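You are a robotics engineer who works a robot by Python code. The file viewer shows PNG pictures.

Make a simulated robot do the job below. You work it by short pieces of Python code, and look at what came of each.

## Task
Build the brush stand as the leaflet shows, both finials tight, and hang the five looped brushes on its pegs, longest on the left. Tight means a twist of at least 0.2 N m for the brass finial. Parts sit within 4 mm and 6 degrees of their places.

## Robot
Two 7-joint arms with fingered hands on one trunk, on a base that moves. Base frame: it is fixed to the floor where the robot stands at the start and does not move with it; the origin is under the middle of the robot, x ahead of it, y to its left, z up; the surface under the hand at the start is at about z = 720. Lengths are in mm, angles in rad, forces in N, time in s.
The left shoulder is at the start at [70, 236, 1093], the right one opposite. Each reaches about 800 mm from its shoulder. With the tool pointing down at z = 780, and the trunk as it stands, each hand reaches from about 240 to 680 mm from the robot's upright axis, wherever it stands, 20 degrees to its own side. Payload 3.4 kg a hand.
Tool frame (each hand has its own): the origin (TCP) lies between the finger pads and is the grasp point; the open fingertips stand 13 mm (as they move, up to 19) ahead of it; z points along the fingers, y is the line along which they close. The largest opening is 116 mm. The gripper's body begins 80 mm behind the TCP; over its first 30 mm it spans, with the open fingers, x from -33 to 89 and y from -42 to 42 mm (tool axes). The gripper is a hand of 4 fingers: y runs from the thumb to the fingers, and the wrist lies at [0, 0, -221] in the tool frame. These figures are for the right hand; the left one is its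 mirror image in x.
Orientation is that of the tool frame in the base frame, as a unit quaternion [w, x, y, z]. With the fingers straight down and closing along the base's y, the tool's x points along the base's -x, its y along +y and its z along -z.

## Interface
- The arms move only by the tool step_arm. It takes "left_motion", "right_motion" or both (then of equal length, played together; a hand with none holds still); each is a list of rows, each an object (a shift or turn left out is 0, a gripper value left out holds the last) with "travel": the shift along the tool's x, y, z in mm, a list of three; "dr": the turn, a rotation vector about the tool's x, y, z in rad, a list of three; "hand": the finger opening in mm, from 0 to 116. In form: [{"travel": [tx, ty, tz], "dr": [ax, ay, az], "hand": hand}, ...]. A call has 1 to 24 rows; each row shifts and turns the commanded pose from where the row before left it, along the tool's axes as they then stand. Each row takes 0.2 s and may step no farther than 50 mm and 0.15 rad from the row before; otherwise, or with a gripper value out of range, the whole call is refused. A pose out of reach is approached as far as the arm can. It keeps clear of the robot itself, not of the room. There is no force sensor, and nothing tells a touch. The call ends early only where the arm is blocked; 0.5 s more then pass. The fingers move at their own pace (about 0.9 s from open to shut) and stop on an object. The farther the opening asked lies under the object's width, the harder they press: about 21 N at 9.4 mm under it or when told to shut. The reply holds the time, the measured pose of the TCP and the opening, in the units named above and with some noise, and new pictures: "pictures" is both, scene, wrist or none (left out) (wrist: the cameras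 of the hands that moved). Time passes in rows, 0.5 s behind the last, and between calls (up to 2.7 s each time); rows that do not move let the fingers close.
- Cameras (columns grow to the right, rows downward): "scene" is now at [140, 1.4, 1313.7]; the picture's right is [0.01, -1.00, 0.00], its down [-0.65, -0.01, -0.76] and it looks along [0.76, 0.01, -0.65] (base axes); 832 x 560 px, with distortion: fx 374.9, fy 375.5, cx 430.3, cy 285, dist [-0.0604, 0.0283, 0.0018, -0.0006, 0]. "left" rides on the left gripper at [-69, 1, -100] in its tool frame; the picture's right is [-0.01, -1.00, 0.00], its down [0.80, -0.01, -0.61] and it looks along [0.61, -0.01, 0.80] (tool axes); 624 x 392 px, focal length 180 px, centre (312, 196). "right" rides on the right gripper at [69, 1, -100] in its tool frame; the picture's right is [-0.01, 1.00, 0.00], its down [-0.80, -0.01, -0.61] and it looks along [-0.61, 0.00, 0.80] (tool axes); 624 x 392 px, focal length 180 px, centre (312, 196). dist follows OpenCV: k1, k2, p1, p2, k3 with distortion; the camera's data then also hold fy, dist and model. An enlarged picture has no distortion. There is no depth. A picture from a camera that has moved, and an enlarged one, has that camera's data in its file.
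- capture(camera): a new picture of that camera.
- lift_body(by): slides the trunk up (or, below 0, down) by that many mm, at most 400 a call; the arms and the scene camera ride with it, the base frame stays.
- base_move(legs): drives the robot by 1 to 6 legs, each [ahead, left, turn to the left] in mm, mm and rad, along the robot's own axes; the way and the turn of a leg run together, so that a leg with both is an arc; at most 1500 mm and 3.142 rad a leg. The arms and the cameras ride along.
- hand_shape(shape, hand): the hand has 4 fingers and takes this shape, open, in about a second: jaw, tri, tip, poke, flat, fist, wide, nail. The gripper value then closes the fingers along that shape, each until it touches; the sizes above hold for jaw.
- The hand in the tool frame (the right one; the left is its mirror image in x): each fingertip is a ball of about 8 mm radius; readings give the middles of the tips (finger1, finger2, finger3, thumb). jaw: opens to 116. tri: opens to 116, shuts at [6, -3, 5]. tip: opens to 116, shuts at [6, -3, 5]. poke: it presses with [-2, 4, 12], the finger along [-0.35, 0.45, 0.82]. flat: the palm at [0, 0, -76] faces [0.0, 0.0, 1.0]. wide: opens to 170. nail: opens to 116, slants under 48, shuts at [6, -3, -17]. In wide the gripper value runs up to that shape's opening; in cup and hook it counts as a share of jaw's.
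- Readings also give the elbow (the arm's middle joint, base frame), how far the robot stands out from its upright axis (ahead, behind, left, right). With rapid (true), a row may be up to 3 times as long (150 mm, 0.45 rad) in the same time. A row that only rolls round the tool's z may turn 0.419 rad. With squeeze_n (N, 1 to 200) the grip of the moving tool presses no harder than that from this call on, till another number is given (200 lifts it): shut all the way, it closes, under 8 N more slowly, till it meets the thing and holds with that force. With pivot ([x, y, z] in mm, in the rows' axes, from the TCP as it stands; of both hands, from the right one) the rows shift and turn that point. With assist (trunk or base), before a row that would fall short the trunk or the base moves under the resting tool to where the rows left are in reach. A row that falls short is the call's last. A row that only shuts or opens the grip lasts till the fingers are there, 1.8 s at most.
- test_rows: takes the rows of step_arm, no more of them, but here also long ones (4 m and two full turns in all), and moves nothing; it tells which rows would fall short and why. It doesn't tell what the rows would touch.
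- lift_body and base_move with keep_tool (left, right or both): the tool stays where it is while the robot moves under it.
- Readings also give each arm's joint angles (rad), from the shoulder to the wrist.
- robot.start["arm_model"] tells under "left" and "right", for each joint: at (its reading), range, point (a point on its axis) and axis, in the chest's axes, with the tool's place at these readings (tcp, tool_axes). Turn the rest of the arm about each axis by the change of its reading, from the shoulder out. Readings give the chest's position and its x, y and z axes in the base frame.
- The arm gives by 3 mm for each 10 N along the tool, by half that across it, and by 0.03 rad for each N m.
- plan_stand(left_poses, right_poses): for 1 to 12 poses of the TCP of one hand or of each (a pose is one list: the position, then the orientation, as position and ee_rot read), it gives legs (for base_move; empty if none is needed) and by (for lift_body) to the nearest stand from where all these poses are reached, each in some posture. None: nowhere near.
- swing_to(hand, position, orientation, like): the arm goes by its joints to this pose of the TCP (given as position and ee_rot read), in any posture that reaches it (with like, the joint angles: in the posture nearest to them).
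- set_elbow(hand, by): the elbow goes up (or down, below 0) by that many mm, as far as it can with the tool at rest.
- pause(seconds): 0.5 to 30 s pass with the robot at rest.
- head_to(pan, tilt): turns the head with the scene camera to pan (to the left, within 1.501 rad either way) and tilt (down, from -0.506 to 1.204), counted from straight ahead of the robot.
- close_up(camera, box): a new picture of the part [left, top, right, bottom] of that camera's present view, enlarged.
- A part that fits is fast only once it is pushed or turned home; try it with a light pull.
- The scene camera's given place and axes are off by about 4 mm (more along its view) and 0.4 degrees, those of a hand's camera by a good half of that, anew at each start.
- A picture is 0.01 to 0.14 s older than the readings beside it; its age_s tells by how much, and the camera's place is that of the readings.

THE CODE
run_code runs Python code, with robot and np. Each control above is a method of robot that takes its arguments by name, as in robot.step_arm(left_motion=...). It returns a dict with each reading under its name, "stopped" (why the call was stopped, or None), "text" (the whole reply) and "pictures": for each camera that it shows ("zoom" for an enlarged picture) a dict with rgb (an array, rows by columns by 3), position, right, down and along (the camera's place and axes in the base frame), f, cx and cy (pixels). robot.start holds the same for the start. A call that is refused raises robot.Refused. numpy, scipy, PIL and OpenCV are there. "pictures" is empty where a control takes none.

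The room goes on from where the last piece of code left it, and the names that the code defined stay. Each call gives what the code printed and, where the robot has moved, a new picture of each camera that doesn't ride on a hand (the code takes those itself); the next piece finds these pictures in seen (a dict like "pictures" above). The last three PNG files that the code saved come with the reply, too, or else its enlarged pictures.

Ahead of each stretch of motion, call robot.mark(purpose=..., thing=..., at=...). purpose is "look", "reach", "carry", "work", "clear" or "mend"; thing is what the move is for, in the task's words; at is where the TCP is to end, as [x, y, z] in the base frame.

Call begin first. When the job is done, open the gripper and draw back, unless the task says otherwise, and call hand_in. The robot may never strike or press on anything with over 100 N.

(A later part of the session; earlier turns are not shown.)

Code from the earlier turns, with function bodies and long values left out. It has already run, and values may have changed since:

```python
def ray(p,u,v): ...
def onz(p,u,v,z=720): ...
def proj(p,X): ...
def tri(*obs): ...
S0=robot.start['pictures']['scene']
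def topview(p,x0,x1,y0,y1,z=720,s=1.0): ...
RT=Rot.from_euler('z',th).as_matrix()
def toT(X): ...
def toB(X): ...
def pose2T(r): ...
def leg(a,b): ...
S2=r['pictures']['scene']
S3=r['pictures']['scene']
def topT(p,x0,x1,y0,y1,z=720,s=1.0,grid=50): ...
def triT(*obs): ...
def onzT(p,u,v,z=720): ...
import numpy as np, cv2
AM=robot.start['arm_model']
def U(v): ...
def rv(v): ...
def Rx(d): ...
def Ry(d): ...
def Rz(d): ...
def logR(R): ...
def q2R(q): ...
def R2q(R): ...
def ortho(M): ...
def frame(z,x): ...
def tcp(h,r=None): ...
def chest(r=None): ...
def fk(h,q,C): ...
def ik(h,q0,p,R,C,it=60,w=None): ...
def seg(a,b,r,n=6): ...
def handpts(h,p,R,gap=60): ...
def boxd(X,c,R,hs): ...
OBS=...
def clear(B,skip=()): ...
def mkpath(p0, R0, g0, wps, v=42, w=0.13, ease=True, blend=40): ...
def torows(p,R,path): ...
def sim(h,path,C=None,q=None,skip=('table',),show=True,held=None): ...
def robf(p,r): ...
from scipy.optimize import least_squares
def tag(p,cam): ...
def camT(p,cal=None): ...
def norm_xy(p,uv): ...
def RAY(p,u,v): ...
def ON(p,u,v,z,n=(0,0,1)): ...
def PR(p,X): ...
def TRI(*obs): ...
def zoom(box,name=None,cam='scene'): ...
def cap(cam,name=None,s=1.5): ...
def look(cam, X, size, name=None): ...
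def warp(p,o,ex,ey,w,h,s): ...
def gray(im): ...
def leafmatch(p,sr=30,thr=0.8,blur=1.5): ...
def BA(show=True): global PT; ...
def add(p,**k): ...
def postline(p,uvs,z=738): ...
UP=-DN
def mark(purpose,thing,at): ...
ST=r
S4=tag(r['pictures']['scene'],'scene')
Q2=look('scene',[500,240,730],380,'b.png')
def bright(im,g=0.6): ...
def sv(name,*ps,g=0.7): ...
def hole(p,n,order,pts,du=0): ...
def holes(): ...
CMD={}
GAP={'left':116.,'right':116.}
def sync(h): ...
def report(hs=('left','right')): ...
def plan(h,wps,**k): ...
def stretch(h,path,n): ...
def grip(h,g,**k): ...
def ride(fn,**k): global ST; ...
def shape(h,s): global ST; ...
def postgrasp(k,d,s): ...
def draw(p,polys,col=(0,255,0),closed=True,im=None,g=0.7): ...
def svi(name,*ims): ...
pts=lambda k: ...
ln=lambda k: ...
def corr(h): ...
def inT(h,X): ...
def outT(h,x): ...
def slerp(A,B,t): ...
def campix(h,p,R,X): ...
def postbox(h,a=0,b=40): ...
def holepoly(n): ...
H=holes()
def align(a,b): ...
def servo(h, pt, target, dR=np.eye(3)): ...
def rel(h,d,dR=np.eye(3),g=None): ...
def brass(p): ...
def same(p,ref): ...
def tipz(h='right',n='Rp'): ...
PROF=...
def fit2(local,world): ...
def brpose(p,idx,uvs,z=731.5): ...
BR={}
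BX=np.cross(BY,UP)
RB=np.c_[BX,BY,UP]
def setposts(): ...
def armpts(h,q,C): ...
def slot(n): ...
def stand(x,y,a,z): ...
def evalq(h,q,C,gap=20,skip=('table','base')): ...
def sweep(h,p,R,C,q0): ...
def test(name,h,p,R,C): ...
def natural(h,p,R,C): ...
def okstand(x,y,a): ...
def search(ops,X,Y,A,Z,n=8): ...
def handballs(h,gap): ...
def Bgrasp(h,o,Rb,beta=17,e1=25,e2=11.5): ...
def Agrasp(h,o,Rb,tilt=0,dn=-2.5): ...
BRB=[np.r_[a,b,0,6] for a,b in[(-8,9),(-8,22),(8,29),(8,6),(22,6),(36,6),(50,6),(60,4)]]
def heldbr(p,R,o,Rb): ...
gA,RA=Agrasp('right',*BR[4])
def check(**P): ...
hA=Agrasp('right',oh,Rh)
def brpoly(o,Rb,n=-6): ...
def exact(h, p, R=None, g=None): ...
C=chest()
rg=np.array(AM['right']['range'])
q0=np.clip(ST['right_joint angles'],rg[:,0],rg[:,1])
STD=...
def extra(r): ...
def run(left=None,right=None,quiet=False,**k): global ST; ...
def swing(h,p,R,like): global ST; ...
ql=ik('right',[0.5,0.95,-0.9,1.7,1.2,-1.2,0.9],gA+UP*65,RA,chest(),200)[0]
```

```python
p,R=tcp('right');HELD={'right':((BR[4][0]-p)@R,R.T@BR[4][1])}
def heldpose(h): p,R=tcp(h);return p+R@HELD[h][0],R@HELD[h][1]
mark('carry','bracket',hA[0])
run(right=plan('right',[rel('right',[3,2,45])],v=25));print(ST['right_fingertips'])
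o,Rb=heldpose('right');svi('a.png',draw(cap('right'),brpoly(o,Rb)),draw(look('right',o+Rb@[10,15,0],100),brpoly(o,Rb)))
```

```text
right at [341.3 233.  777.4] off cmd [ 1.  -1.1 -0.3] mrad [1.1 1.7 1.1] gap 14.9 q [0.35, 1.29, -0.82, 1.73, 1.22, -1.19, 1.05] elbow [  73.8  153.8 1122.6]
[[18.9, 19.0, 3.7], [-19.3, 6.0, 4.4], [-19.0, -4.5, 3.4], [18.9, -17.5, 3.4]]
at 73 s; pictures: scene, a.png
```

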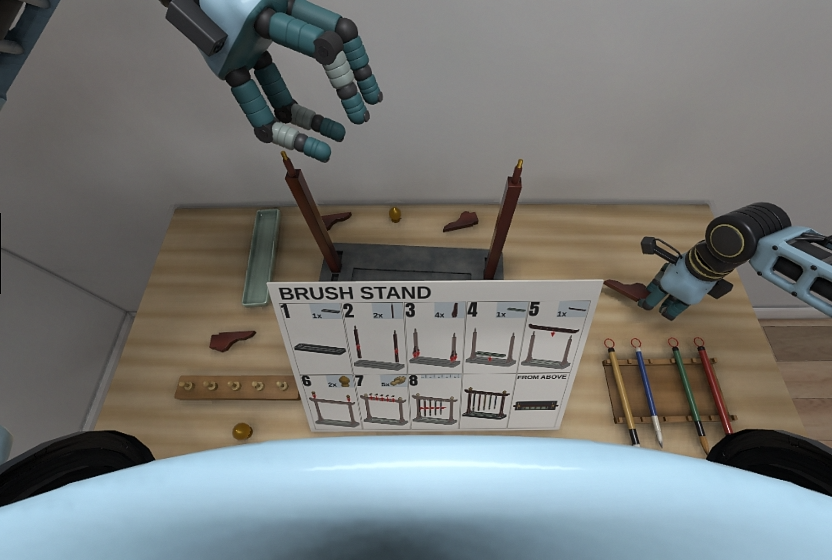

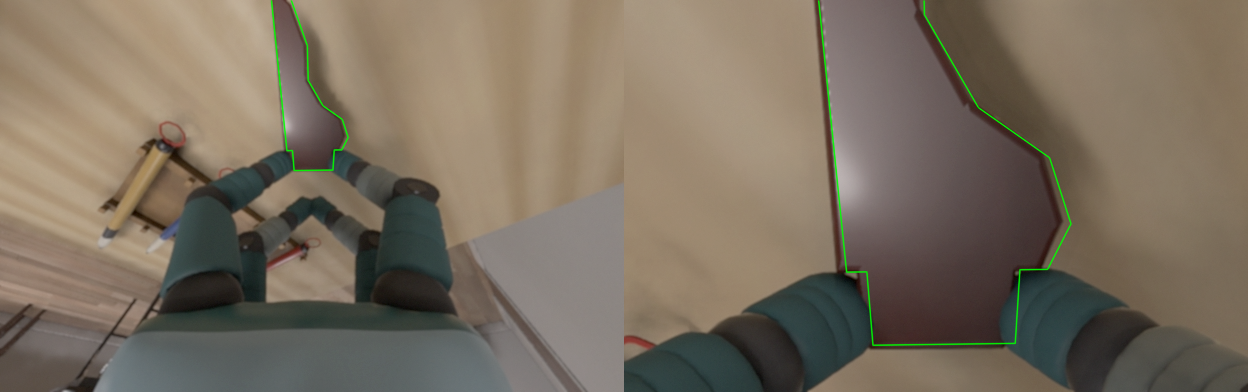

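```python
pr=plan('right',[(np.array([345,370,960.]),slerp(RA,hA[1],0.6)),(np.array([315,460,1080.]),hA[1]),(hA[0],hA[1])]);sim('right',pr,held=heldbr(gA,RA,*BR[4]));check(right=pr)
run(right=pr)
o,Rb=heldpose('right')
A1=look('scene',o+Rb@[25,15,0],150);A2=look('left',o+Rb@[25,15,0],130);A3=look('right',o+Rb@[25,15,0],130)
svi('a.png',draw(A1,brpoly(o,Rb)+brpoly(o,Rb,6)));svi('b.png',draw(A2,brpoly(o,Rb)+brpoly(o,Rb,6)),draw(A3,brpoly(o,Rb)))
```

```text
right 15 rows; ik err 0.0 q [0.99, 0.77, -0.78, 2.23, 1.7, -1.35, 1.25] elbow [ 206.1  236.4 1105.6] {'hand-leaf': (45, 7), 'held-leaf': (52, 6)}
['every row is in reach']
right at [ 306.1  637.7 1096.6] off cmd [-0.9  1.3  0.4] mrad [-0.7  3.4  3.1] gap 14.9 q [0.98, 0.78, -0.78, 2.24, 1.7, -1.34, 1.25] elbow [ 205.4  236.7 1107.5]
at 77 s; pictures: scene, a.png, b.png
```

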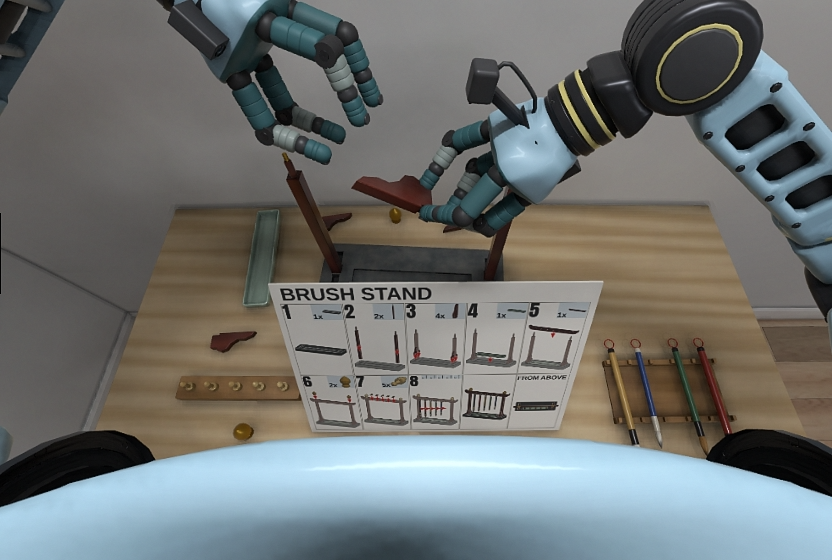

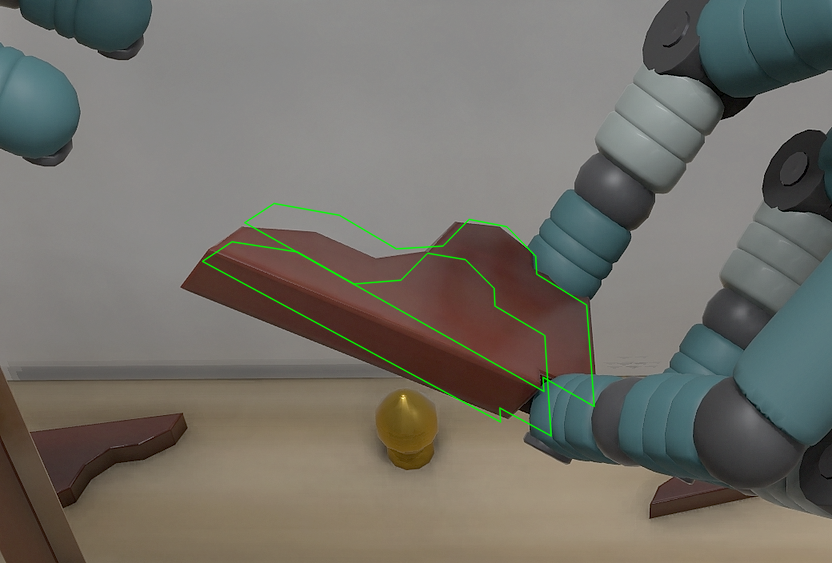

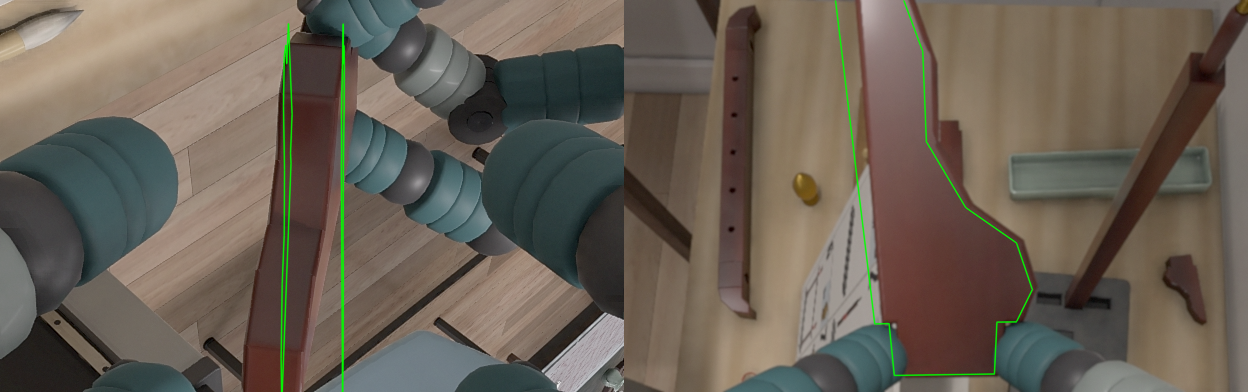

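```python
def fitpose(obs,o,R,sig=(10,0.3),show=True):
    # obs: (picture, local point, (u,v))
    def res(x):
        oo=o+x[:3];RR=rv(x[3:])@R;r=[]
        for p,l,uv in obs:
            X=oo+RR@np.array(l,float);c,M=camT(p);d=(X-c)@M[:,2];r+=list((PR(p,X)[0]-uv)*d/p['f']/0.4)
        return np.r_[r,x[:3]/sig[0],x[3:]/sig[1]]
    s=least_squares(res,np.zeros(6),loss='soft_l1');e=np.linalg.norm(s.fun[:-6].reshape(-1,2),axis=1)*0.4
    if show: print('shift',s.x[:3]@R,'turn deg',np.degrees(s.x[3:]@R),'errs',e)
    return o+s.x[:3],rv(s.x[3:])@R
def bo(p,n,du=0,**k): return [(p,[*PROF[int(i[1:])],n],np.array(uv)-[du,0]) for i,uv in k.items()]
ob=bo(A1,-6,p0=(209,250),p12=(243,227),p11=(317,232),p10=(376,258),p8=(456,222),p7=(500,226),p6=(535,256),p5=(537,273),p4=(590,301))+bo(A1,6,p0=(181,287),p1=(507,418))
ob+=bo(A3,-6,624,p3=(895,376),p4=(995,376),p7=(1036,289),p8=(1024,240),p9=(972,204),p10=(937,139),p11=(936,52))
o2,Rb2=fitpose(ob,o,Rb)
svi('a.png',draw(A1,brpoly(o2,Rb2)+brpoly(o2,Rb2,6)));svi('b.png',draw(A2,brpoly(o2,Rb2)+brpoly(o2,Rb2,6)),draw(A3,brpoly(o2,Rb2)))
hB2=Bgrasp('left',o2,Rb2,20,26,11)
def handhand(pl,Rl,gl,pr,Rr,gr):
    a=handpts('left',pl,Rl,gl);b=handpts('right',pr,Rr,gr);return (np.linalg.norm(a[:,None,:3]-b[None,:,:3],axis=2)-a[:,None,3]-b[None,:,3]).min()
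print(handhand(*hB2,36,*tcp('right'),22),handhand(*hB2,10,*tcp('right'),45))
```

```text
shift [-0.3  0.8 -0.2] turn deg [ 1.4 -8.8  1.3] errs [0.8 0.5 0.6 0.1 0.6 0.4 0.4 0.5 0.7 0.4 0.6 0.2 0.5 0.3 0.8 0.1 0.3 0.8]
7.046327293501534 5.0347870166262645
at 77 s; pictures: a.png, b.png
```

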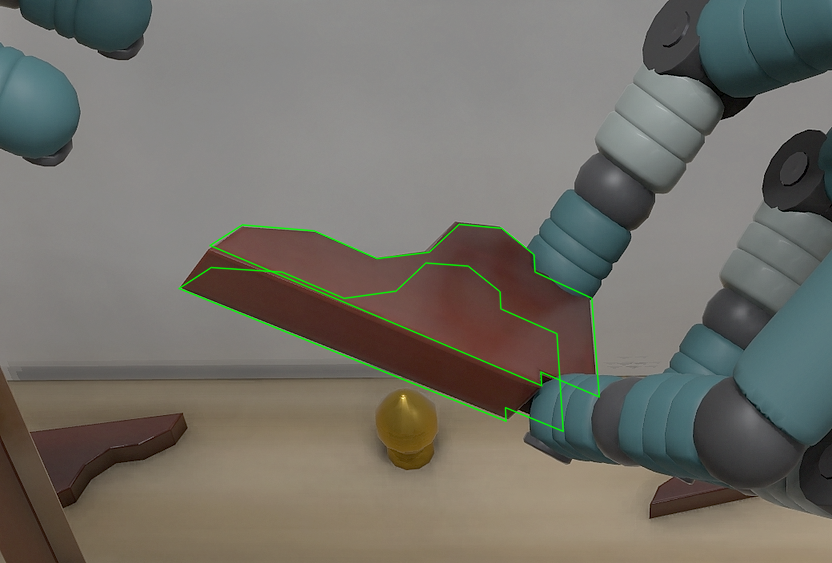

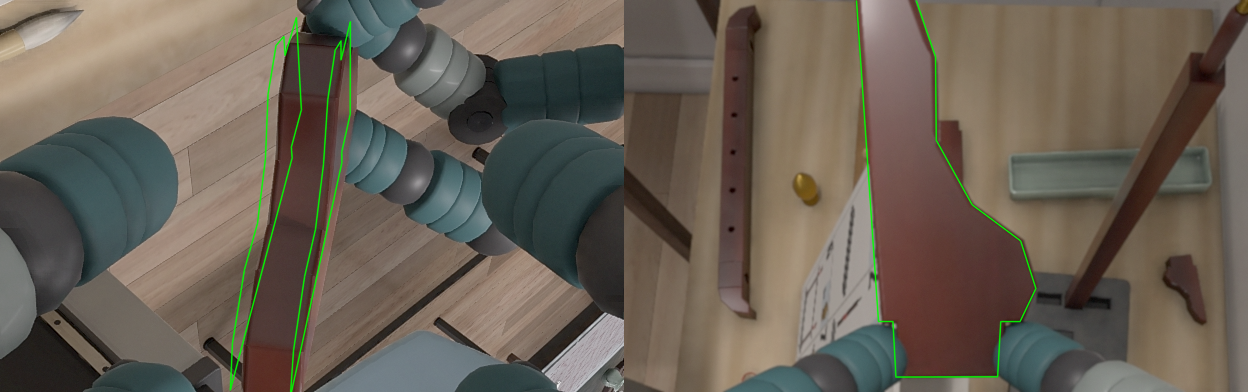

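```python
def close(h,n=2,**k): run(**{h:[(*CMD[h],0)]},quiet=True,**k);run(**{h:[(*CMD[h],0)]*n})
hB2=Bgrasp('left',o2+Rb2@[0,0,-0.5],Rb2,20,25,11.5);t=exact('left',hB2[0],hB2[1],34)
pl=plan('left',[(t[0]-t[1][:,2]*35,t[1],36),t],v=22,blend=20);sim('left',pl)
mark('reach','bracket',t[0])
run(left=pl)
close('left');print(ST['left_fingertips'])
A2=look('left',o2+Rb2@[25,15,0],100);A3=look('right',o2+Rb2@[25,15,0],130);svi('b.png',draw(A2,brpoly(o2,Rb2)+brpoly(o2,Rb2,6)),draw(A3,brpoly(o2,Rb2)))
```

```text
left 5 rows; ik err 0.1 q [1.13, 0.83, -0.94, 1.93, 2.2, -1.33, 2.49] elbow [ 208.7 1072.4 1136.1] {}
left at [ 318.9  679.5 1121.7] off cmd [-2.6 -0.9 -0.1] mrad [ 0.9  0.5 -5.1] gap 34.5 q [1.12, 0.84, -0.93, 1.95, 2.2, -1.33, 2.5] elbow [ 206.1 1072.7 1137.5]
left at [ 320.3  680.6 1121.6] off cmd [-1.2  0.2 -0.2] mrad [ 1.8  0.7 -4.1] gap 0.0 q [1.12, 0.84, -0.93, 1.95, 2.19, -1.33, 2.5] elbow [ 206.1 1072.7 1137.5]
[[-18.7, 6.5, 3.5], [19.4, 9.2, 3.5], [19.0, -13.5, 4.1], [-18.0, -3.2, 4.0]]
at 81 s; pictures: scene, b.png
```

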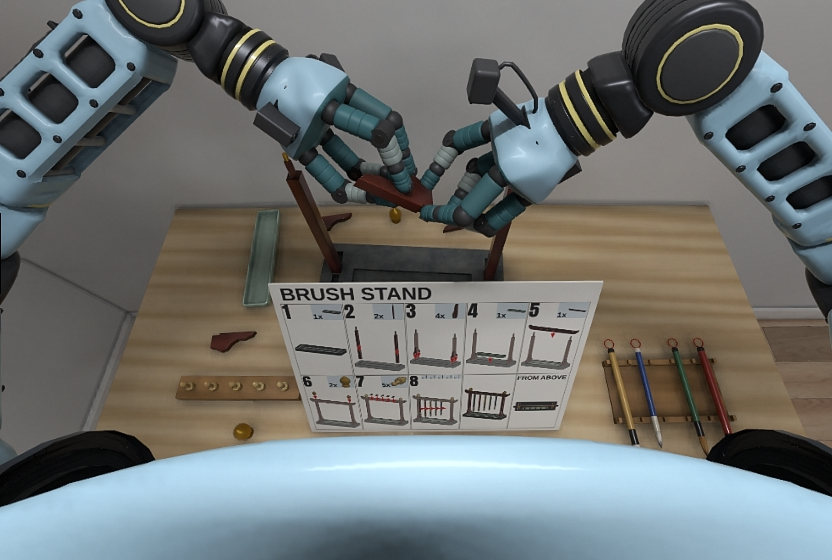

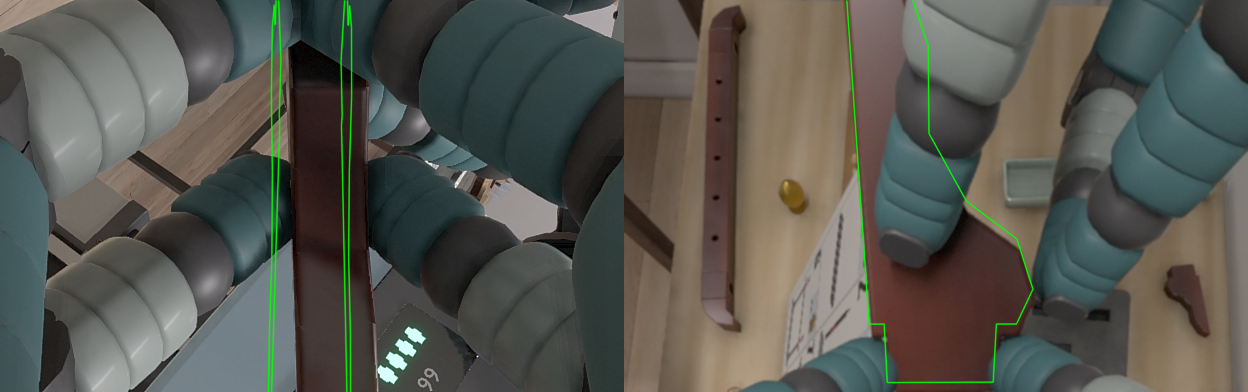

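```python
mark('clear','bracket',CMD['right'][0]-CMD['right'][1][:,2]*50)
grip('right',44,quiet=True)
d=-CMD['right'][1][:,2]*55-Rb2[:,0]*12
run(right=plan('right',[rel('right',d,g=60)],v=25));print(ST['left_fingertips'])
A1=look('scene',o2+Rb2@[25,15,0],130);A2=look('left',o2+Rb2@[25,15,0],100);A3=look('right',o2+Rb2@[25,15,0],130)
svi('a.png',draw(A1,brpoly(o2,Rb2)+brpoly(o2,Rb2,6)));svi('b.png',bright(A2['rgb']),draw(A3,brpoly(o2,Rb2)))
search([('left',*Bgrasp('left',*slot('Lb'),20)),('left',*Agrasp('left',*BR[2]))],[-30,-50,-70,-90],[720,760,800,830],[0,-10,-20,-30],[1160,1208],12);
```

```text
right at [ 308.9  588.1 1127.1] off cmd [-0.4  0.2 -1. ] mrad [-0.9  2.3  0.5] gap 59.8 q [0.98, 0.91, -0.64, 2.23, 1.88, -1.41, 1.17] elbow [ 181.3  208.7 1123. ]
[[-18.7, 6.5, 3.5], [19.4, 9.2, 3.5], [19.0, -13.5, 4.1], [-18.0, -3.2, 4.0]]
(22, (-90, 830, -30, 1160), [22, 31])
(21, (-90, 800, -30, 1160), [21, 32])
(18, (-70, 830, -20, 1160), [18, 32])
(17, (-70, 800, -20, 1160), [17, 32])
(16, (-90, 760, -30, 1160), [16, 33])
(16, (-90, 830, -30, 1208), [16, 32])
(15, (-90, 800, -30, 1208), [15, 33])
(14, (-70, 760, -20, 1160), [14, 33])
(11, (-90, 720, -30, 1160), [11, 34])
(11, (-90, 760, -30, 1208), [11, 34])
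(10, (-70, 800, -20, 1208), [10, 33])
(9, (-50, 800, -10, 1160), [9, 33])
at 84 s; pictures: scene, a.png, b.png
```

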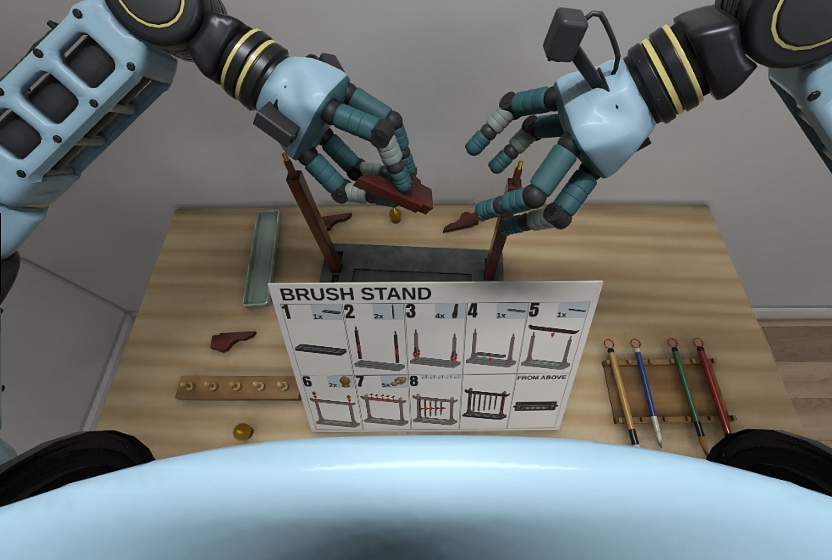

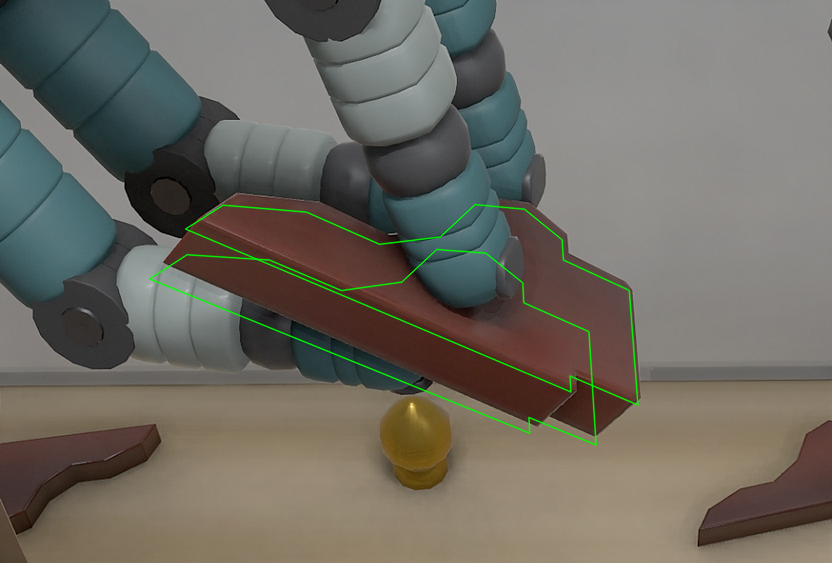

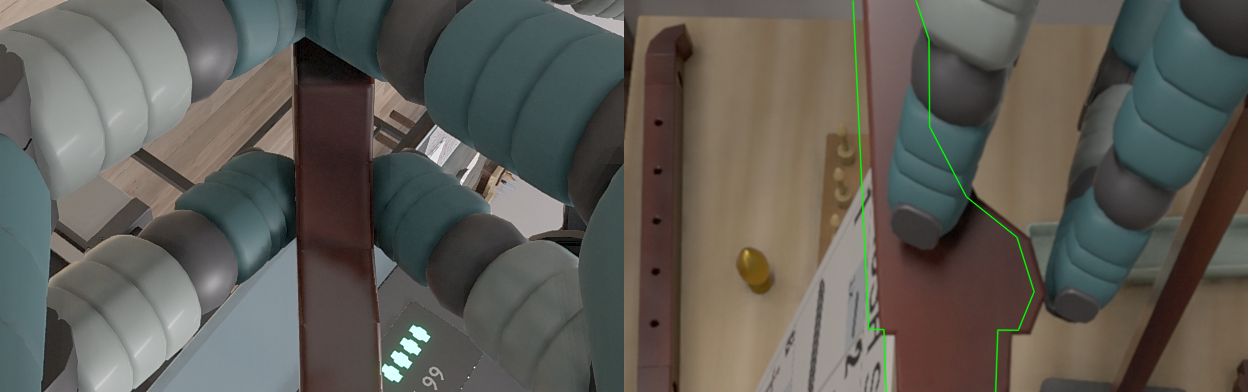

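```python
ob=bo(A1,-6,p12=(237,193),p11=(317,199),p7=(527,201),p6=(567,233),p5=(568,258),p4=(632,288),p3=(640,400))+bo(A1,6,p0=(164,262),p1=(538,426),p3=(598,436))
ob+=bo(A3,-6,624,p1=(873,334),p2=(895,334),p5=(1011,334),p6=(1033,334),p7=(1048,295),p8=(1029,238))
o3,Rb3=fitpose(ob,o2,Rb2)
def sethold(h,o,Rb): p,R=tcp(h);HELD[h]=((o-p)@R,R.T@Rb);print('held',HELD[h][0],np.round(HELD[h][1],2).tolist())
sethold('left',o3,Rb3)
def toolfor(h,o,Rb): R=Rb@HELD[h][1].T;return o-R@HELD[h][0],R
def simdrive(b,dz=0,n=8):
    a=pose2T(ST);c,Rc=chest();worst={}
    for t in np.linspace(0,1,n):
        x=a+(np.array(b)-a)*t;C=(np.r_[x[:2],c[2]+dz*t],Rz(np.degrees(x[2])))
        for h in('left','right'):
            q=ST[h+'_joint angles'];p,R,_,_=fk(h,q,C)
            for nm,B in((h+'hand',handpts(h,p,R,GAP[h])),(h+'arm',armpts(h,q,C))):
                for k,d in clear(B).items():
                    if d<min(70,worst.get(nm+k,(1e9,))[0]): worst[nm+k]=(round(d),round(t,1))
    print('drive',worst,'okstand',okstand(b[0],b[1],np.degrees(b[2])));return C
b=[-90,815,np.radians(-30)];C=simdrive(b,-20)
o,Rb=slot('Lb');tp=toolfor('left',o+UP*22,Rb)
q=np.array(ST['left_joint angles']);p,R,_,_=fk('left',q,C);print(p)
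def lbpath(p,R): return mkpath(p,R,0,[(np.array([330,900,1110.]),slerp(R,tp[1],0.15)),(np.array([440,960,960.]),slerp(R,tp[1],0.6)),(tp[0]+[25,40,50],tp[1]),(tp[0]+[8,0,18],tp[1]),tp],v=38,w=0.12,blend=30)
hb=lambda h:np.c_[np.array(BRB)[:,:3]@HELD[h][1].T+HELD[h][0],np.full(len(BRB),6)]
sim('left',lbpath(p,R),C,q,held=hb('left'))
```

```text
shift [-1.   2.3 -0.1] turn deg [ 0.6  1.9 -0.5] errs [0.4 0.1 0.2 0.4 1.  0.8 0.5 0.4 0.9 0.1 1.4 0.3 0.8 1.1 0.9 1. ]
held [19.2  0.2 31.4] [[0.35, -0.94, 0.02], [-0.03, 0.01, 1.0], [-0.94, -0.35, -0.02]]
drive {} okstand True
[ 240.9  659.5 1103.7]
left 19 rows; ik err 0.2 q [0.93, 0.75, -1.1, 1.15, 1.43, -1.63, 2.33] elbow [ 327.1 1040.1 1067.8] {'hand-wall': (15, 15), 'hand-base': (24, 18), 'hand-postL': (2, 18), 'hand-tipL': (59, 9), 'arm-wall': (14, 15), 'arm-postL': (24, 18), 'arm-tipL': (29, 18), 'held-table': (38, 18), 'held-base': (8, 18), 'held-postL': (-1, 18)}
at 84 s; pictures: none, as the robot has not moved
```

```python
print('wall foot',ON(S3,760,348,0),ON(S3,820,348,0),ON(S3,185,352,0),'table back',ON(Q2,400,103,719.5))
mark('carry','bracket',tp[0])
ride(robot.base_move,legs=[leg(pose2T(ST),b)])
ride(robot.lift_body,by=-20)
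report()
A1=look('right',H['Lp']+[20,0,0],250);sv('a.png',A1,cap('right'))
```

```text
wall foot [ 592.1 -873.     0. ] [  590.9 -1153.1     0. ] [ 592.8 1786.    -0. ] table back [606.9 218.2 719.5]
robot [-90.6 818.   -0.5] -0.519 chest z 1207.4
robot [-90.5 817.9  -0.5] -0.519 chest z 1187.8
left at [ 247.8  659.1 1100.4] off cmd [-1.   0.6 -0. ] mrad [ 1.9 -0.3 -4.1] gap 0.0 q [1.12, 0.84, -0.93, 1.95, 2.19, -1.33, 2.5] elbow [ 345.7 1055.3 1118. ]
right at [ 192.9  585.3 1107.7] off cmd [-0.3  0.4 -1. ] mrad [0.4 2.5 0.5] gap 59.8 q [0.98, 0.91, -0.64, 2.23, 1.88, -1.41, 1.17] elbow [-103.9  318.3 1105.6]
at 91 s; pictures: scene, a.png
```

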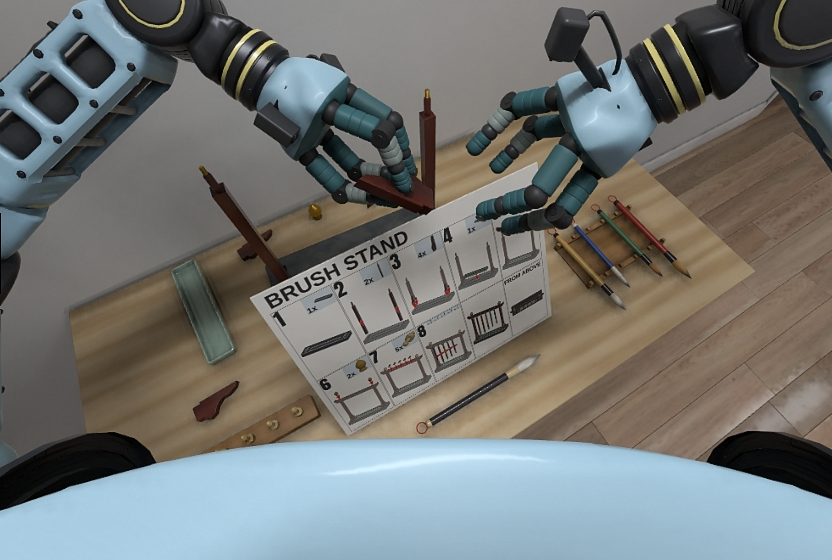

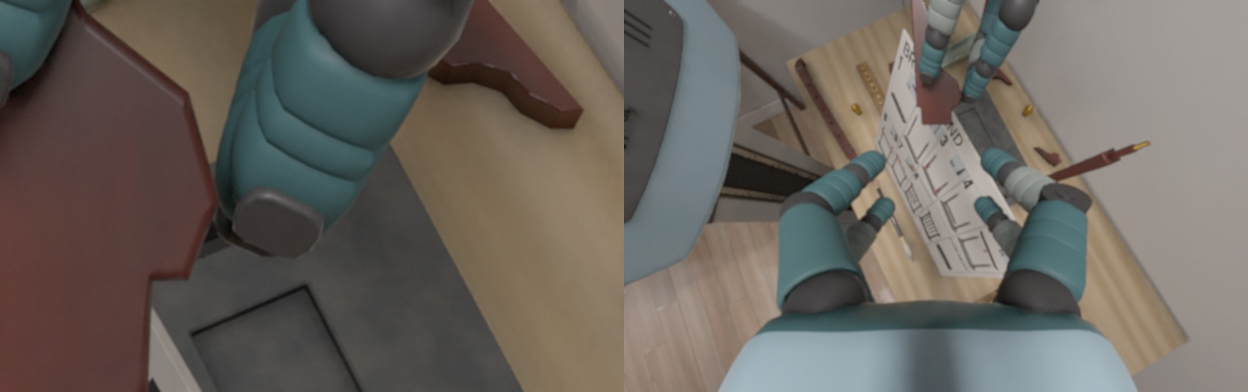

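```python
Wz=look('right',[607,700,722],200);sv('a.png',Wz)
im=np.hstack([cv2.resize(S2['rgb'][0:280,620:832],None,fx=2,fy=2,interpolation=cv2.INTER_CUBIC),cv2.resize(S0['rgb'][0:280,300:512],None,fx=2,fy=2,interpolation=cv2.INTER_CUBIC),cv2.resize(S4['rgb'][200:480,0:212],None,fx=2,fy=2,interpolation=cv2.INTER_CUBIC)])
sv('b.png',im)
```

```text
at 91 s; pictures: a.png, b.png
```

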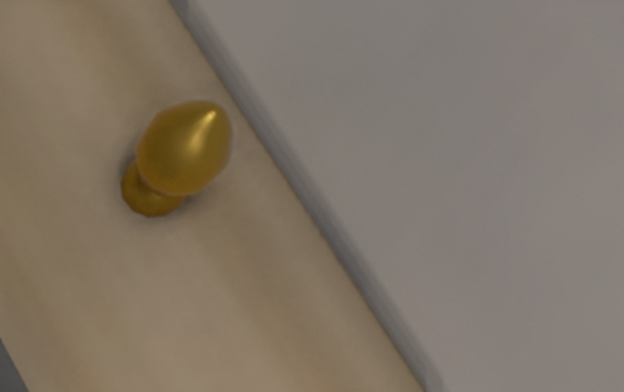

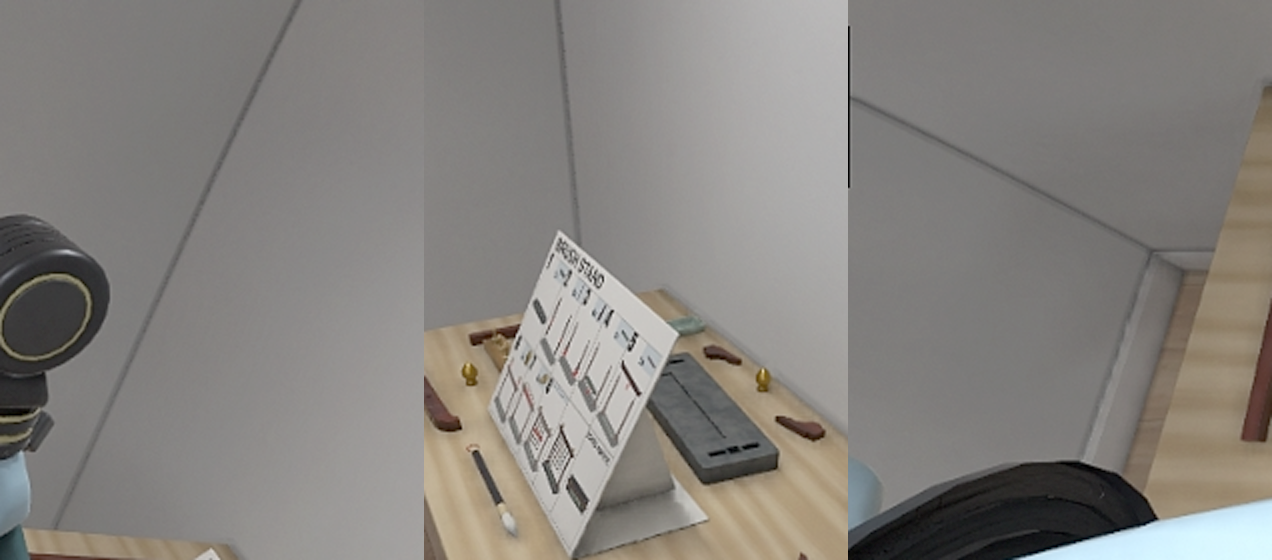

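```python
A=[];bb=[]
for p,uv in[(S2,(620+250/2,100/2)),(S2,(620+100/2,430/2)),(S0,(300+(558-424)/2,10/2)),(S0,(300+(577-424)/2,220/2)),(S4,((900-848)/2,200+122/2)),(S4,((1120-848)/2,200+235/2))]:
    o_,d=RAY(p,*uv);n=U([d[1],-d[0]]);A.append(n);bb.append(n@o_[:2])
x=np.linalg.lstsq(np.array(A),np.array(bb),rcond=None)[0];print('corner',x,np.array(A)@x-bb)
print('edge',ON(Wz,300,205,719.5),'band',ON(Wz,316,195,719.5))
OBS['wall']=([714,600,1000],np.eye(3),[100,2000,1000])
o,Rb=slot('Lb');tp=toolfor('left',o+UP*22,Rb)
p,R=CMD['left']
pl=mkpath(p,R,0,[(np.array([325,900,1110.]),slerp(R,tp[1],0.15)),(np.array([420,965,970.]),slerp(R,tp[1],0.55)),(tp[0]+[4,60,60],tp[1]),(tp[0]+[7,0,18],tp[1]),(tp[0]+[3,0,0],tp[1])],v=38,w=0.12,blend=30)
sim('left',pl,held=hb('left'))
pv=np.array([335,665,1010.]);Rv=frame([0.5,0.6,-0.55],UP);print(campix('right',pv,Rv,o))
pr=plan('right',[(np.array([260,620,1110.]),slerp(CMD['right'][1],Rv,0.5)),(pv,Rv)],v=25);sim('right',pr);check(left=pl,right=pr)
n=max(len(pl),len(pr));print([round(handhand(*a,*b_)) for a,b_ in zip(stretch('left',pl,n),stretch('right',pr,n))])
```

```text
corner [ 602.  1814.7] [-0.2 -3.3 -0.7 -1.4  1.7  3.9]
edge [604.4 700.7 719.5] band [610.8 701.2 719.5]
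left 19 rows; ik err 0.2 q [0.92, 0.75, -1.09, 1.15, 1.42, -1.63, 2.33] elbow [ 330.3 1040.5 1067. ] {'hand-wall': (13, 16), 'hand-base': (24, 18), 'hand-postL': (5, 18), 'arm-wall': (13, 16), 'arm-postL': (26, 18), 'arm-tipL': (32, 18), 'held-table': (38, 18), 'held-base': (8, 18), 'held-postL': (2, 18)}
[298.2 148.4 444.1]
right 10 rows; ik err 0.1 q [0.88, 0.52, -0.98, 1.95, 1.3, -1.01, 1.3] elbow [ -28.6  375.9 1042.1] {'hand-leaf': (10, 9)}
['every row is in reach']
['every row is in reach']
[61, 93, 121, 143, 168, 193, 221, 241, 256, 267, 278, 283, 270, 257, 248, 237, 214, 204, 204]
at 91 s; pictures: scene
```

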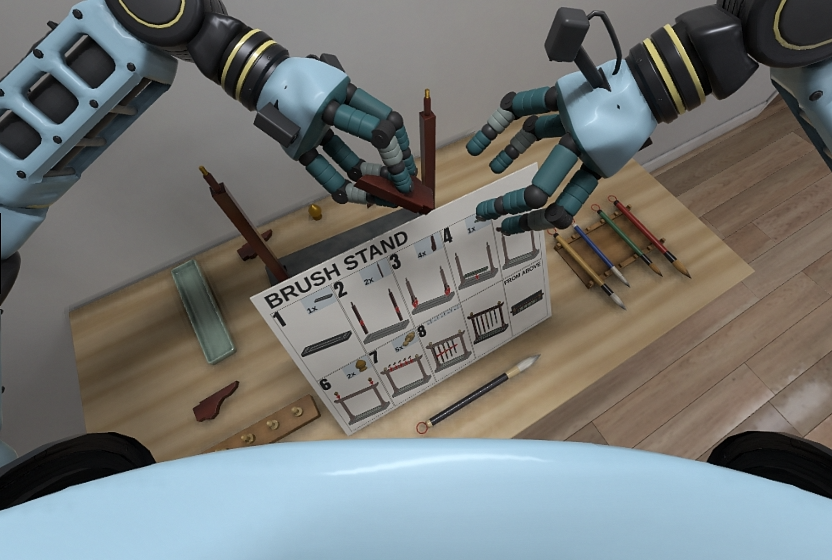

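```python
OBS['wall']=([708,600,1000],np.eye(3),[100,2000,1000])
pl=mkpath(p,R,0,[(np.array([325,900,1110.]),slerp(R,tp[1],0.15)),(np.array([415,970,970.]),slerp(R,tp[1],0.55)),(tp[0]+[2,75,55],tp[1]),(tp[0]+[3,10,12],tp[1]),(tp[0]+[3,0,0],tp[1])],v=36,w=0.12,blend=24)
sim('left',pl,held=hb('left'))
pv=np.array([340,670,1030.]);Rv=frame([0.42,0.55,-0.72],UP);print(campix('right',pv,Rv,o))
pr=plan('right',[(np.array([260,620,1110.]),slerp(CMD['right'][1],Rv,0.5)),(pv,Rv)],v=25);sim('right',pr)
mark('carry','bracket',tp[0])
run(left=pl[:-5],right=pr)
sim('left',pl[-5:],held=hb('left'))
```

```text
left 20 rows; ik err 0.0 q [0.92, 0.74, -1.09, 1.15, 1.42, -1.63, 2.33] elbow [ 330.2 1040.2 1066.7] {'hand-wall': (10, 19), 'hand-base': (24, 19), 'hand-postL': (5, 18), 'arm-wall': (10, 19), 'arm-postL': (26, 19), 'arm-tipL': (32, 19), 'held-table': (38, 19), 'held-base': (8, 19), 'held-postL': (2, 18)}
[301.1 127.  451.9]
right 10 rows; ik err 0.1 q [1.09, 0.42, -1.04, 1.85, 1.35, -1.22, 1.37] elbow [  15.4  382.8 1079.7] {'hand-leaf': (29, 9)}
left at [448.6 932.3 894.1] off cmd [ 1.5  0.8 -0.3] mrad [-0.   1.3 -0.7] gap 0.0 q [0.85, 1.21, -0.94, 1.54, 1.71, -1.71, 2.21] elbow [ 299.9 1154.5 1124.2]
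right at [ 340.5  670.8 1028.2] off cmd [ 0.5  0.8 -1.8] mrad [-4.7 -1.8 -1.6] gap 60.0 q [1.07, 0.42, -1.03, 1.87, 1.34, -1.23, 1.38] elbow [  12.6  383.1 1077.3]
left 5 rows; ik err 0.0 q [0.92, 0.74, -1.09, 1.14, 1.41, -1.63, 2.33] elbow [ 330.5 1040.6 1066.6] {'hand-wall': (10, 4), 'hand-base': (24, 4), 'hand-postL': (5, 3), 'arm-wall': (10, 4), 'arm-postL': (27, 4), 'arm-tipL': (32, 4), 'held-table': (38, 4), 'held-base': (8, 4), 'held-postL': (2, 3)}
at 95 s; pictures: scene
```

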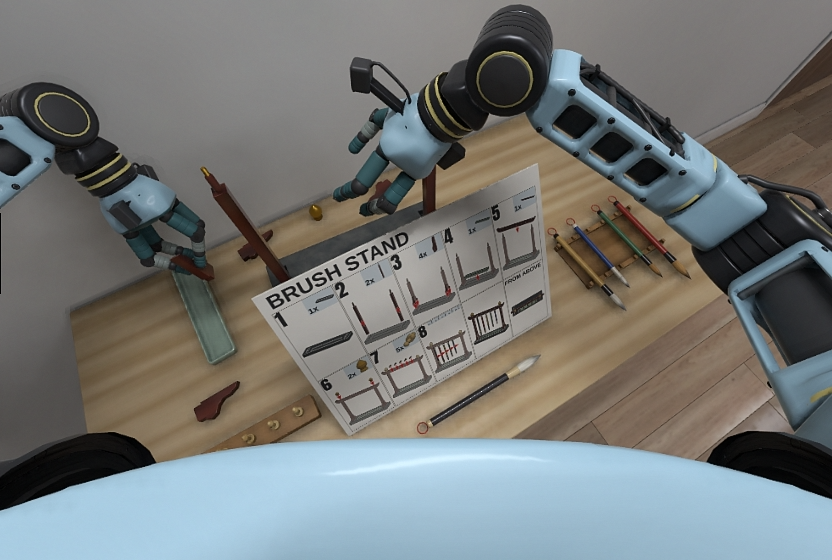

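```python
o_,R_=heldpose('left');c=o_+R_@[25,15,0]
A1=look('scene',c,140);A3=look('right',c,150);A2=look('right',o+UP*5,130)
def slotpoly(n):
    o,Rb=slot(n);return [np.array([o+Rb@[0,a,b] for a,b in[(2,7.2),(29.6,7.2),(29.6,-7.2),(2,-7.2)]])]
svi('a.png',draw(A1,brpoly(o_,R_)+brpoly(o_,R_,6)));svi('b.png',draw(A3,brpoly(o_,R_)+brpoly(o_,R_,6)),draw(A2,slotpoly('Lb')+slotpoly('Lf')))
```

```text
at 95 s; pictures: a.png, b.png
```

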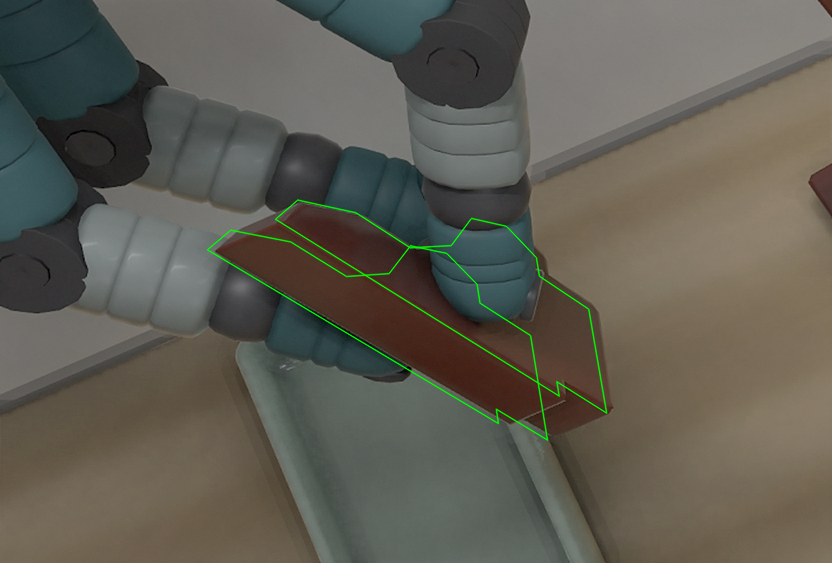

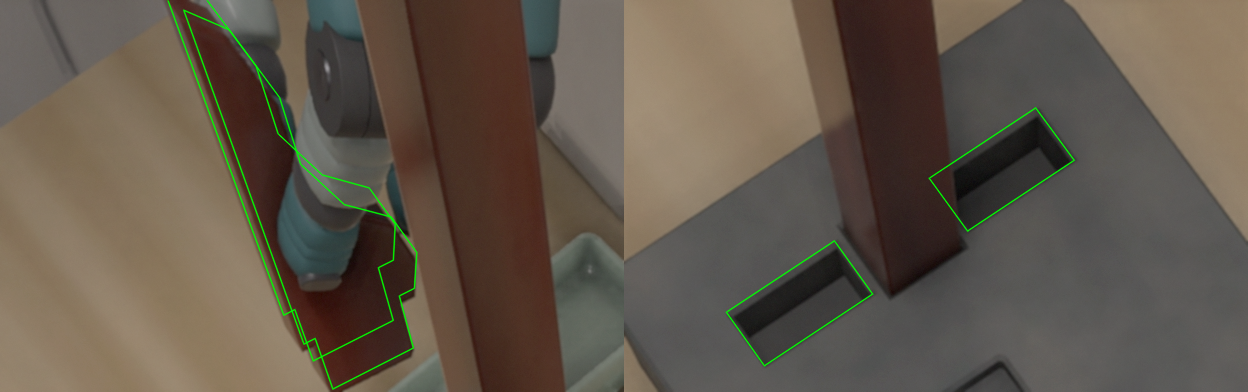

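```python
off=tcp('left')[0]-CMD['left'][0]
pl=plan('left',[(tp[0]+[1,55,40],tp[1]),(tp[0]+[2,10,8],tp[1]),(tp[0]+[1.5,0,-3],tp[1])],v=28,w=0.1,blend=20);sim('left',pl,held=hb('left'))
run(left=pl)
o_,R_=heldpose('left');print(o_-o)
A2=look('right',o+UP*15+BX*15,90);A3=look('left',o+UP*10+BX*15,110)
svi('a.png',bright(A2['rgb'],0.6),draw(A2,brpoly(o_,R_)+slotpoly('Lb')));svi('b.png',bright(A3['rgb'],0.6),draw(A3,brpoly(o_,R_)+brpoly(o_,R_,6)+slotpoly('Lb')))
```

```text
left 7 rows; ik err 0.1 q [0.92, 0.74, -1.1, 1.15, 1.42, -1.62, 2.33] elbow [ 330.  1041.1 1065.8] {'hand-wall': (11, 4), 'hand-base': (21, 6), 'hand-postL': (4, 6), 'arm-wall': (11, 5), 'arm-postL': (25, 6), 'arm-tipL': (31, 6), 'held-table': (35, 6), 'held-base': (5, 6), 'held-postL': (1, 6)}
left at [466.1 833.8 791.6] off cmd [0.4 0.2 0.2] mrad [ 2.5  6.3 -5.9] gap 0.0 q [0.91, 0.74, -1.08, 1.16, 1.41, -1.64, 2.33] elbow [ 330.5 1041.3 1065.7]
[ 1.7  0.5 19.4]
at 97 s; pictures: scene, a.png, b.png
```

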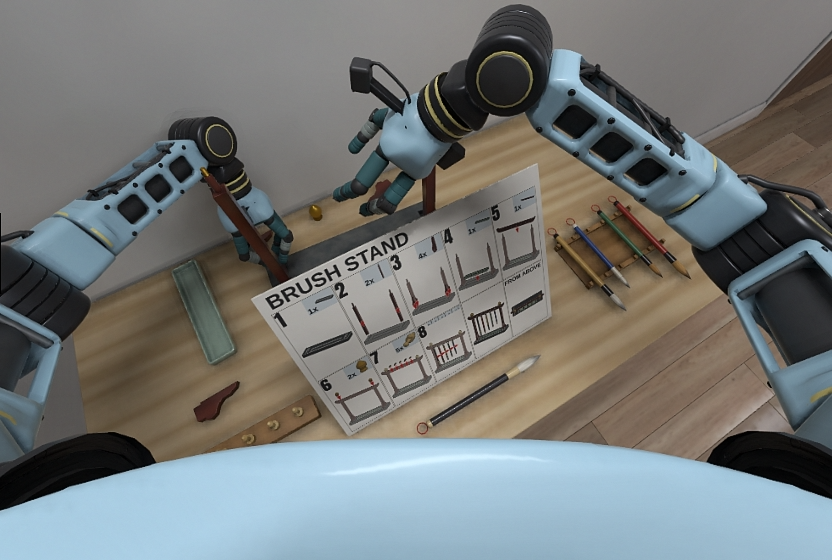

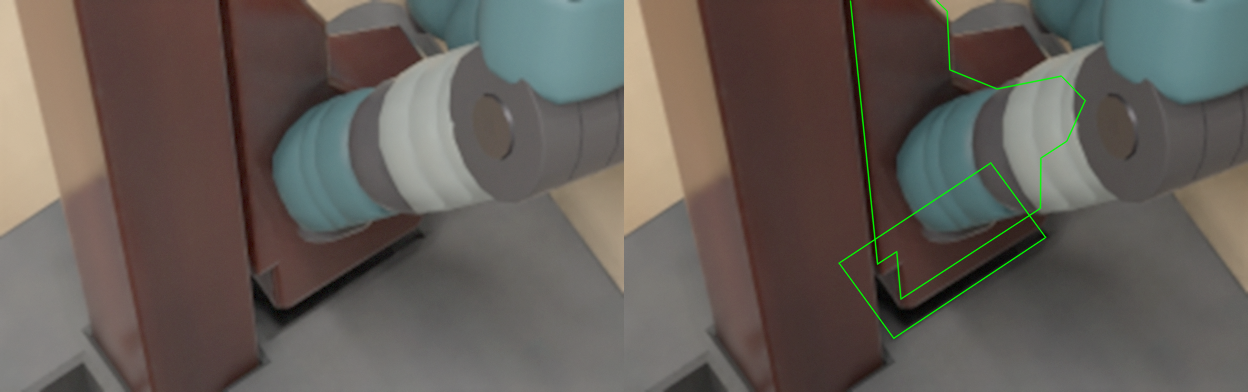

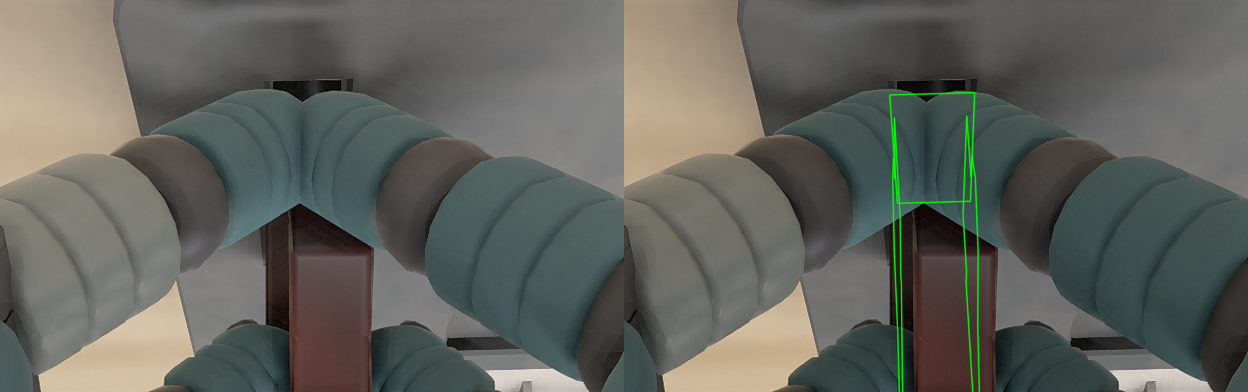

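```python
ob=bo(A2,-6,p3=(283,310),p2=(277,263),p1=(256,277),p4=(420,222),p10=(329,80),p11=(326,22))+bo(A3,6,p9=(291,254))+bo(A3,-6,p9=(373,251))
o4,R4=fitpose(ob,o_,R_,sig=(3,0.02))
os_,Rs=fitpose([(A2,[0,2,-7.2],(274,335)),(A2,[0,29.6,-7.2],(427,237)),(A3,[0,29.6,7.2],(264,79)),(A3,[0,29.6,-7.2],(353,78))],o,Rb,sig=(3,0.005))
tb=o4+R4@[-13.5,15.8,0];sc=os_+Rs@[0,15.8,0];print('tenon-slot',(tb-sc)@RB,'tilt deg',np.degrees(logR(R4@Rs.T))@RB)
svi('a.png',draw(A2,brpoly(o4,R4)),draw(A3,brpoly(o4,R4)+brpoly(o4,R4,6)))
```

```text
shift [-11.5   2.9   3.5] turn deg [-0.7 -1.2  0.6] errs [0.1 0.2 0.7 0.4 0.5 0.4 6.7 7.3]
shift [-1.8  1.4  0.3] turn deg [-0.1 -0.   0. ] errs [0.5 0.2 0.3 0.7]
tenon-slot [ 2.9  3.3 -4.1] tilt deg [-1.1  1.  -1. ]
at 97 s; pictures: a.png
```

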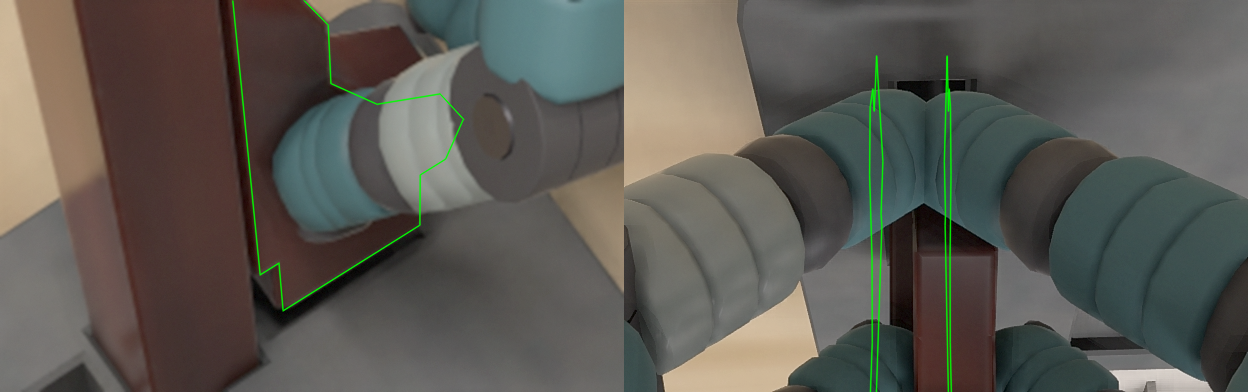

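```python
print(PR(A3,brpoly(o_,R_)[0]).round())
ob=bo(A2,-6,p3=(283,310),p2=(277,263),p1=(256,277),p4=(420,222),p10=(329,80),p11=(326,22))+bo(A3,6,p11=(291,254))+bo(A3,-6,p11=(373,251))
o4,R4=fitpose(ob,o_,R_,sig=(3,0.02))
tb=o4+R4@[-13.5,15.8,0];print('tenon-slot',(tb-sc)@RB,'tilt deg',np.degrees(logR(R4@Rs.T))@RB)
svi('a.png',draw(A2,brpoly(o4,R4)),draw(A3,brpoly(o4,R4)+brpoly(o4,R4,6)))
```

```text
[[365. 661.]
 [342. 282.]
 [342. 271.]
 [339. 215.]
 [342. 116.]
 [347. 176.]
 [348. 156.]
 [351. 178.]
 [354. 249.]
 [353. 329.]
 [356. 418.]
 [361. 498.]
 [365. 606.]]
shift [-35.6   9.4  14.7] turn deg [ 0.1 -0.8  1.3] errs [ 0.3  0.4  1.1  1.7  2.1  2.6 18.3 18.9]
tenon-slot [  9.2  14.8 -28.4] tilt deg [-0.7  1.6 -0.1]
at 97 s; pictures: a.png
```

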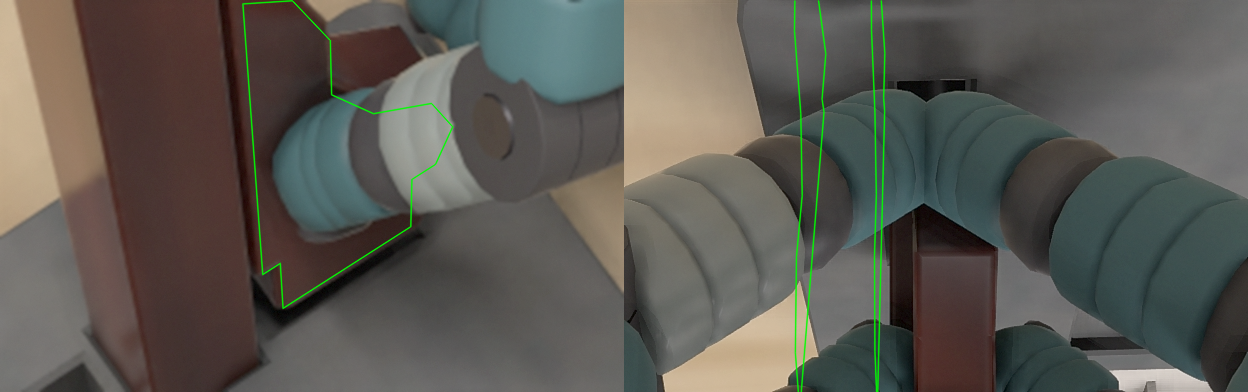

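```python
ob=bo(A2,-6,p3=(283,310),p2=(277,263),p1=(256,277),p4=(420,222),p10=(329,80),p11=(326,22))+bo(A3,6,p8=(291,254))+bo(A3,-6,p8=(373,251))
o4,R4=fitpose(ob,o_,R_,sig=(3,0.02))
tb=o4+R4@[-13.5,15.8,0];print('tenon-slot',(tb-sc)@RB,'tilt deg',np.degrees(logR(R4@Rs.T))@RB)
A4=look('left',o4+R4@[40,12,0],110)
svi('a.png',draw(A2,brpoly(o4,R4)),draw(A4,brpoly(o4,R4)+brpoly(o4,R4,6)))
```

```text
shift [ 0.3 -0.5 -2. ] turn deg [-1.2 -0.5  0. ] errs [0.3 0.1 0.3 0.4 0.3 0.2 0.5 0.5]
tenon-slot [-0.3 -2.2  7.9] tilt deg [-0.3  0.4 -1.4]
at 97 s; pictures: a.png
```

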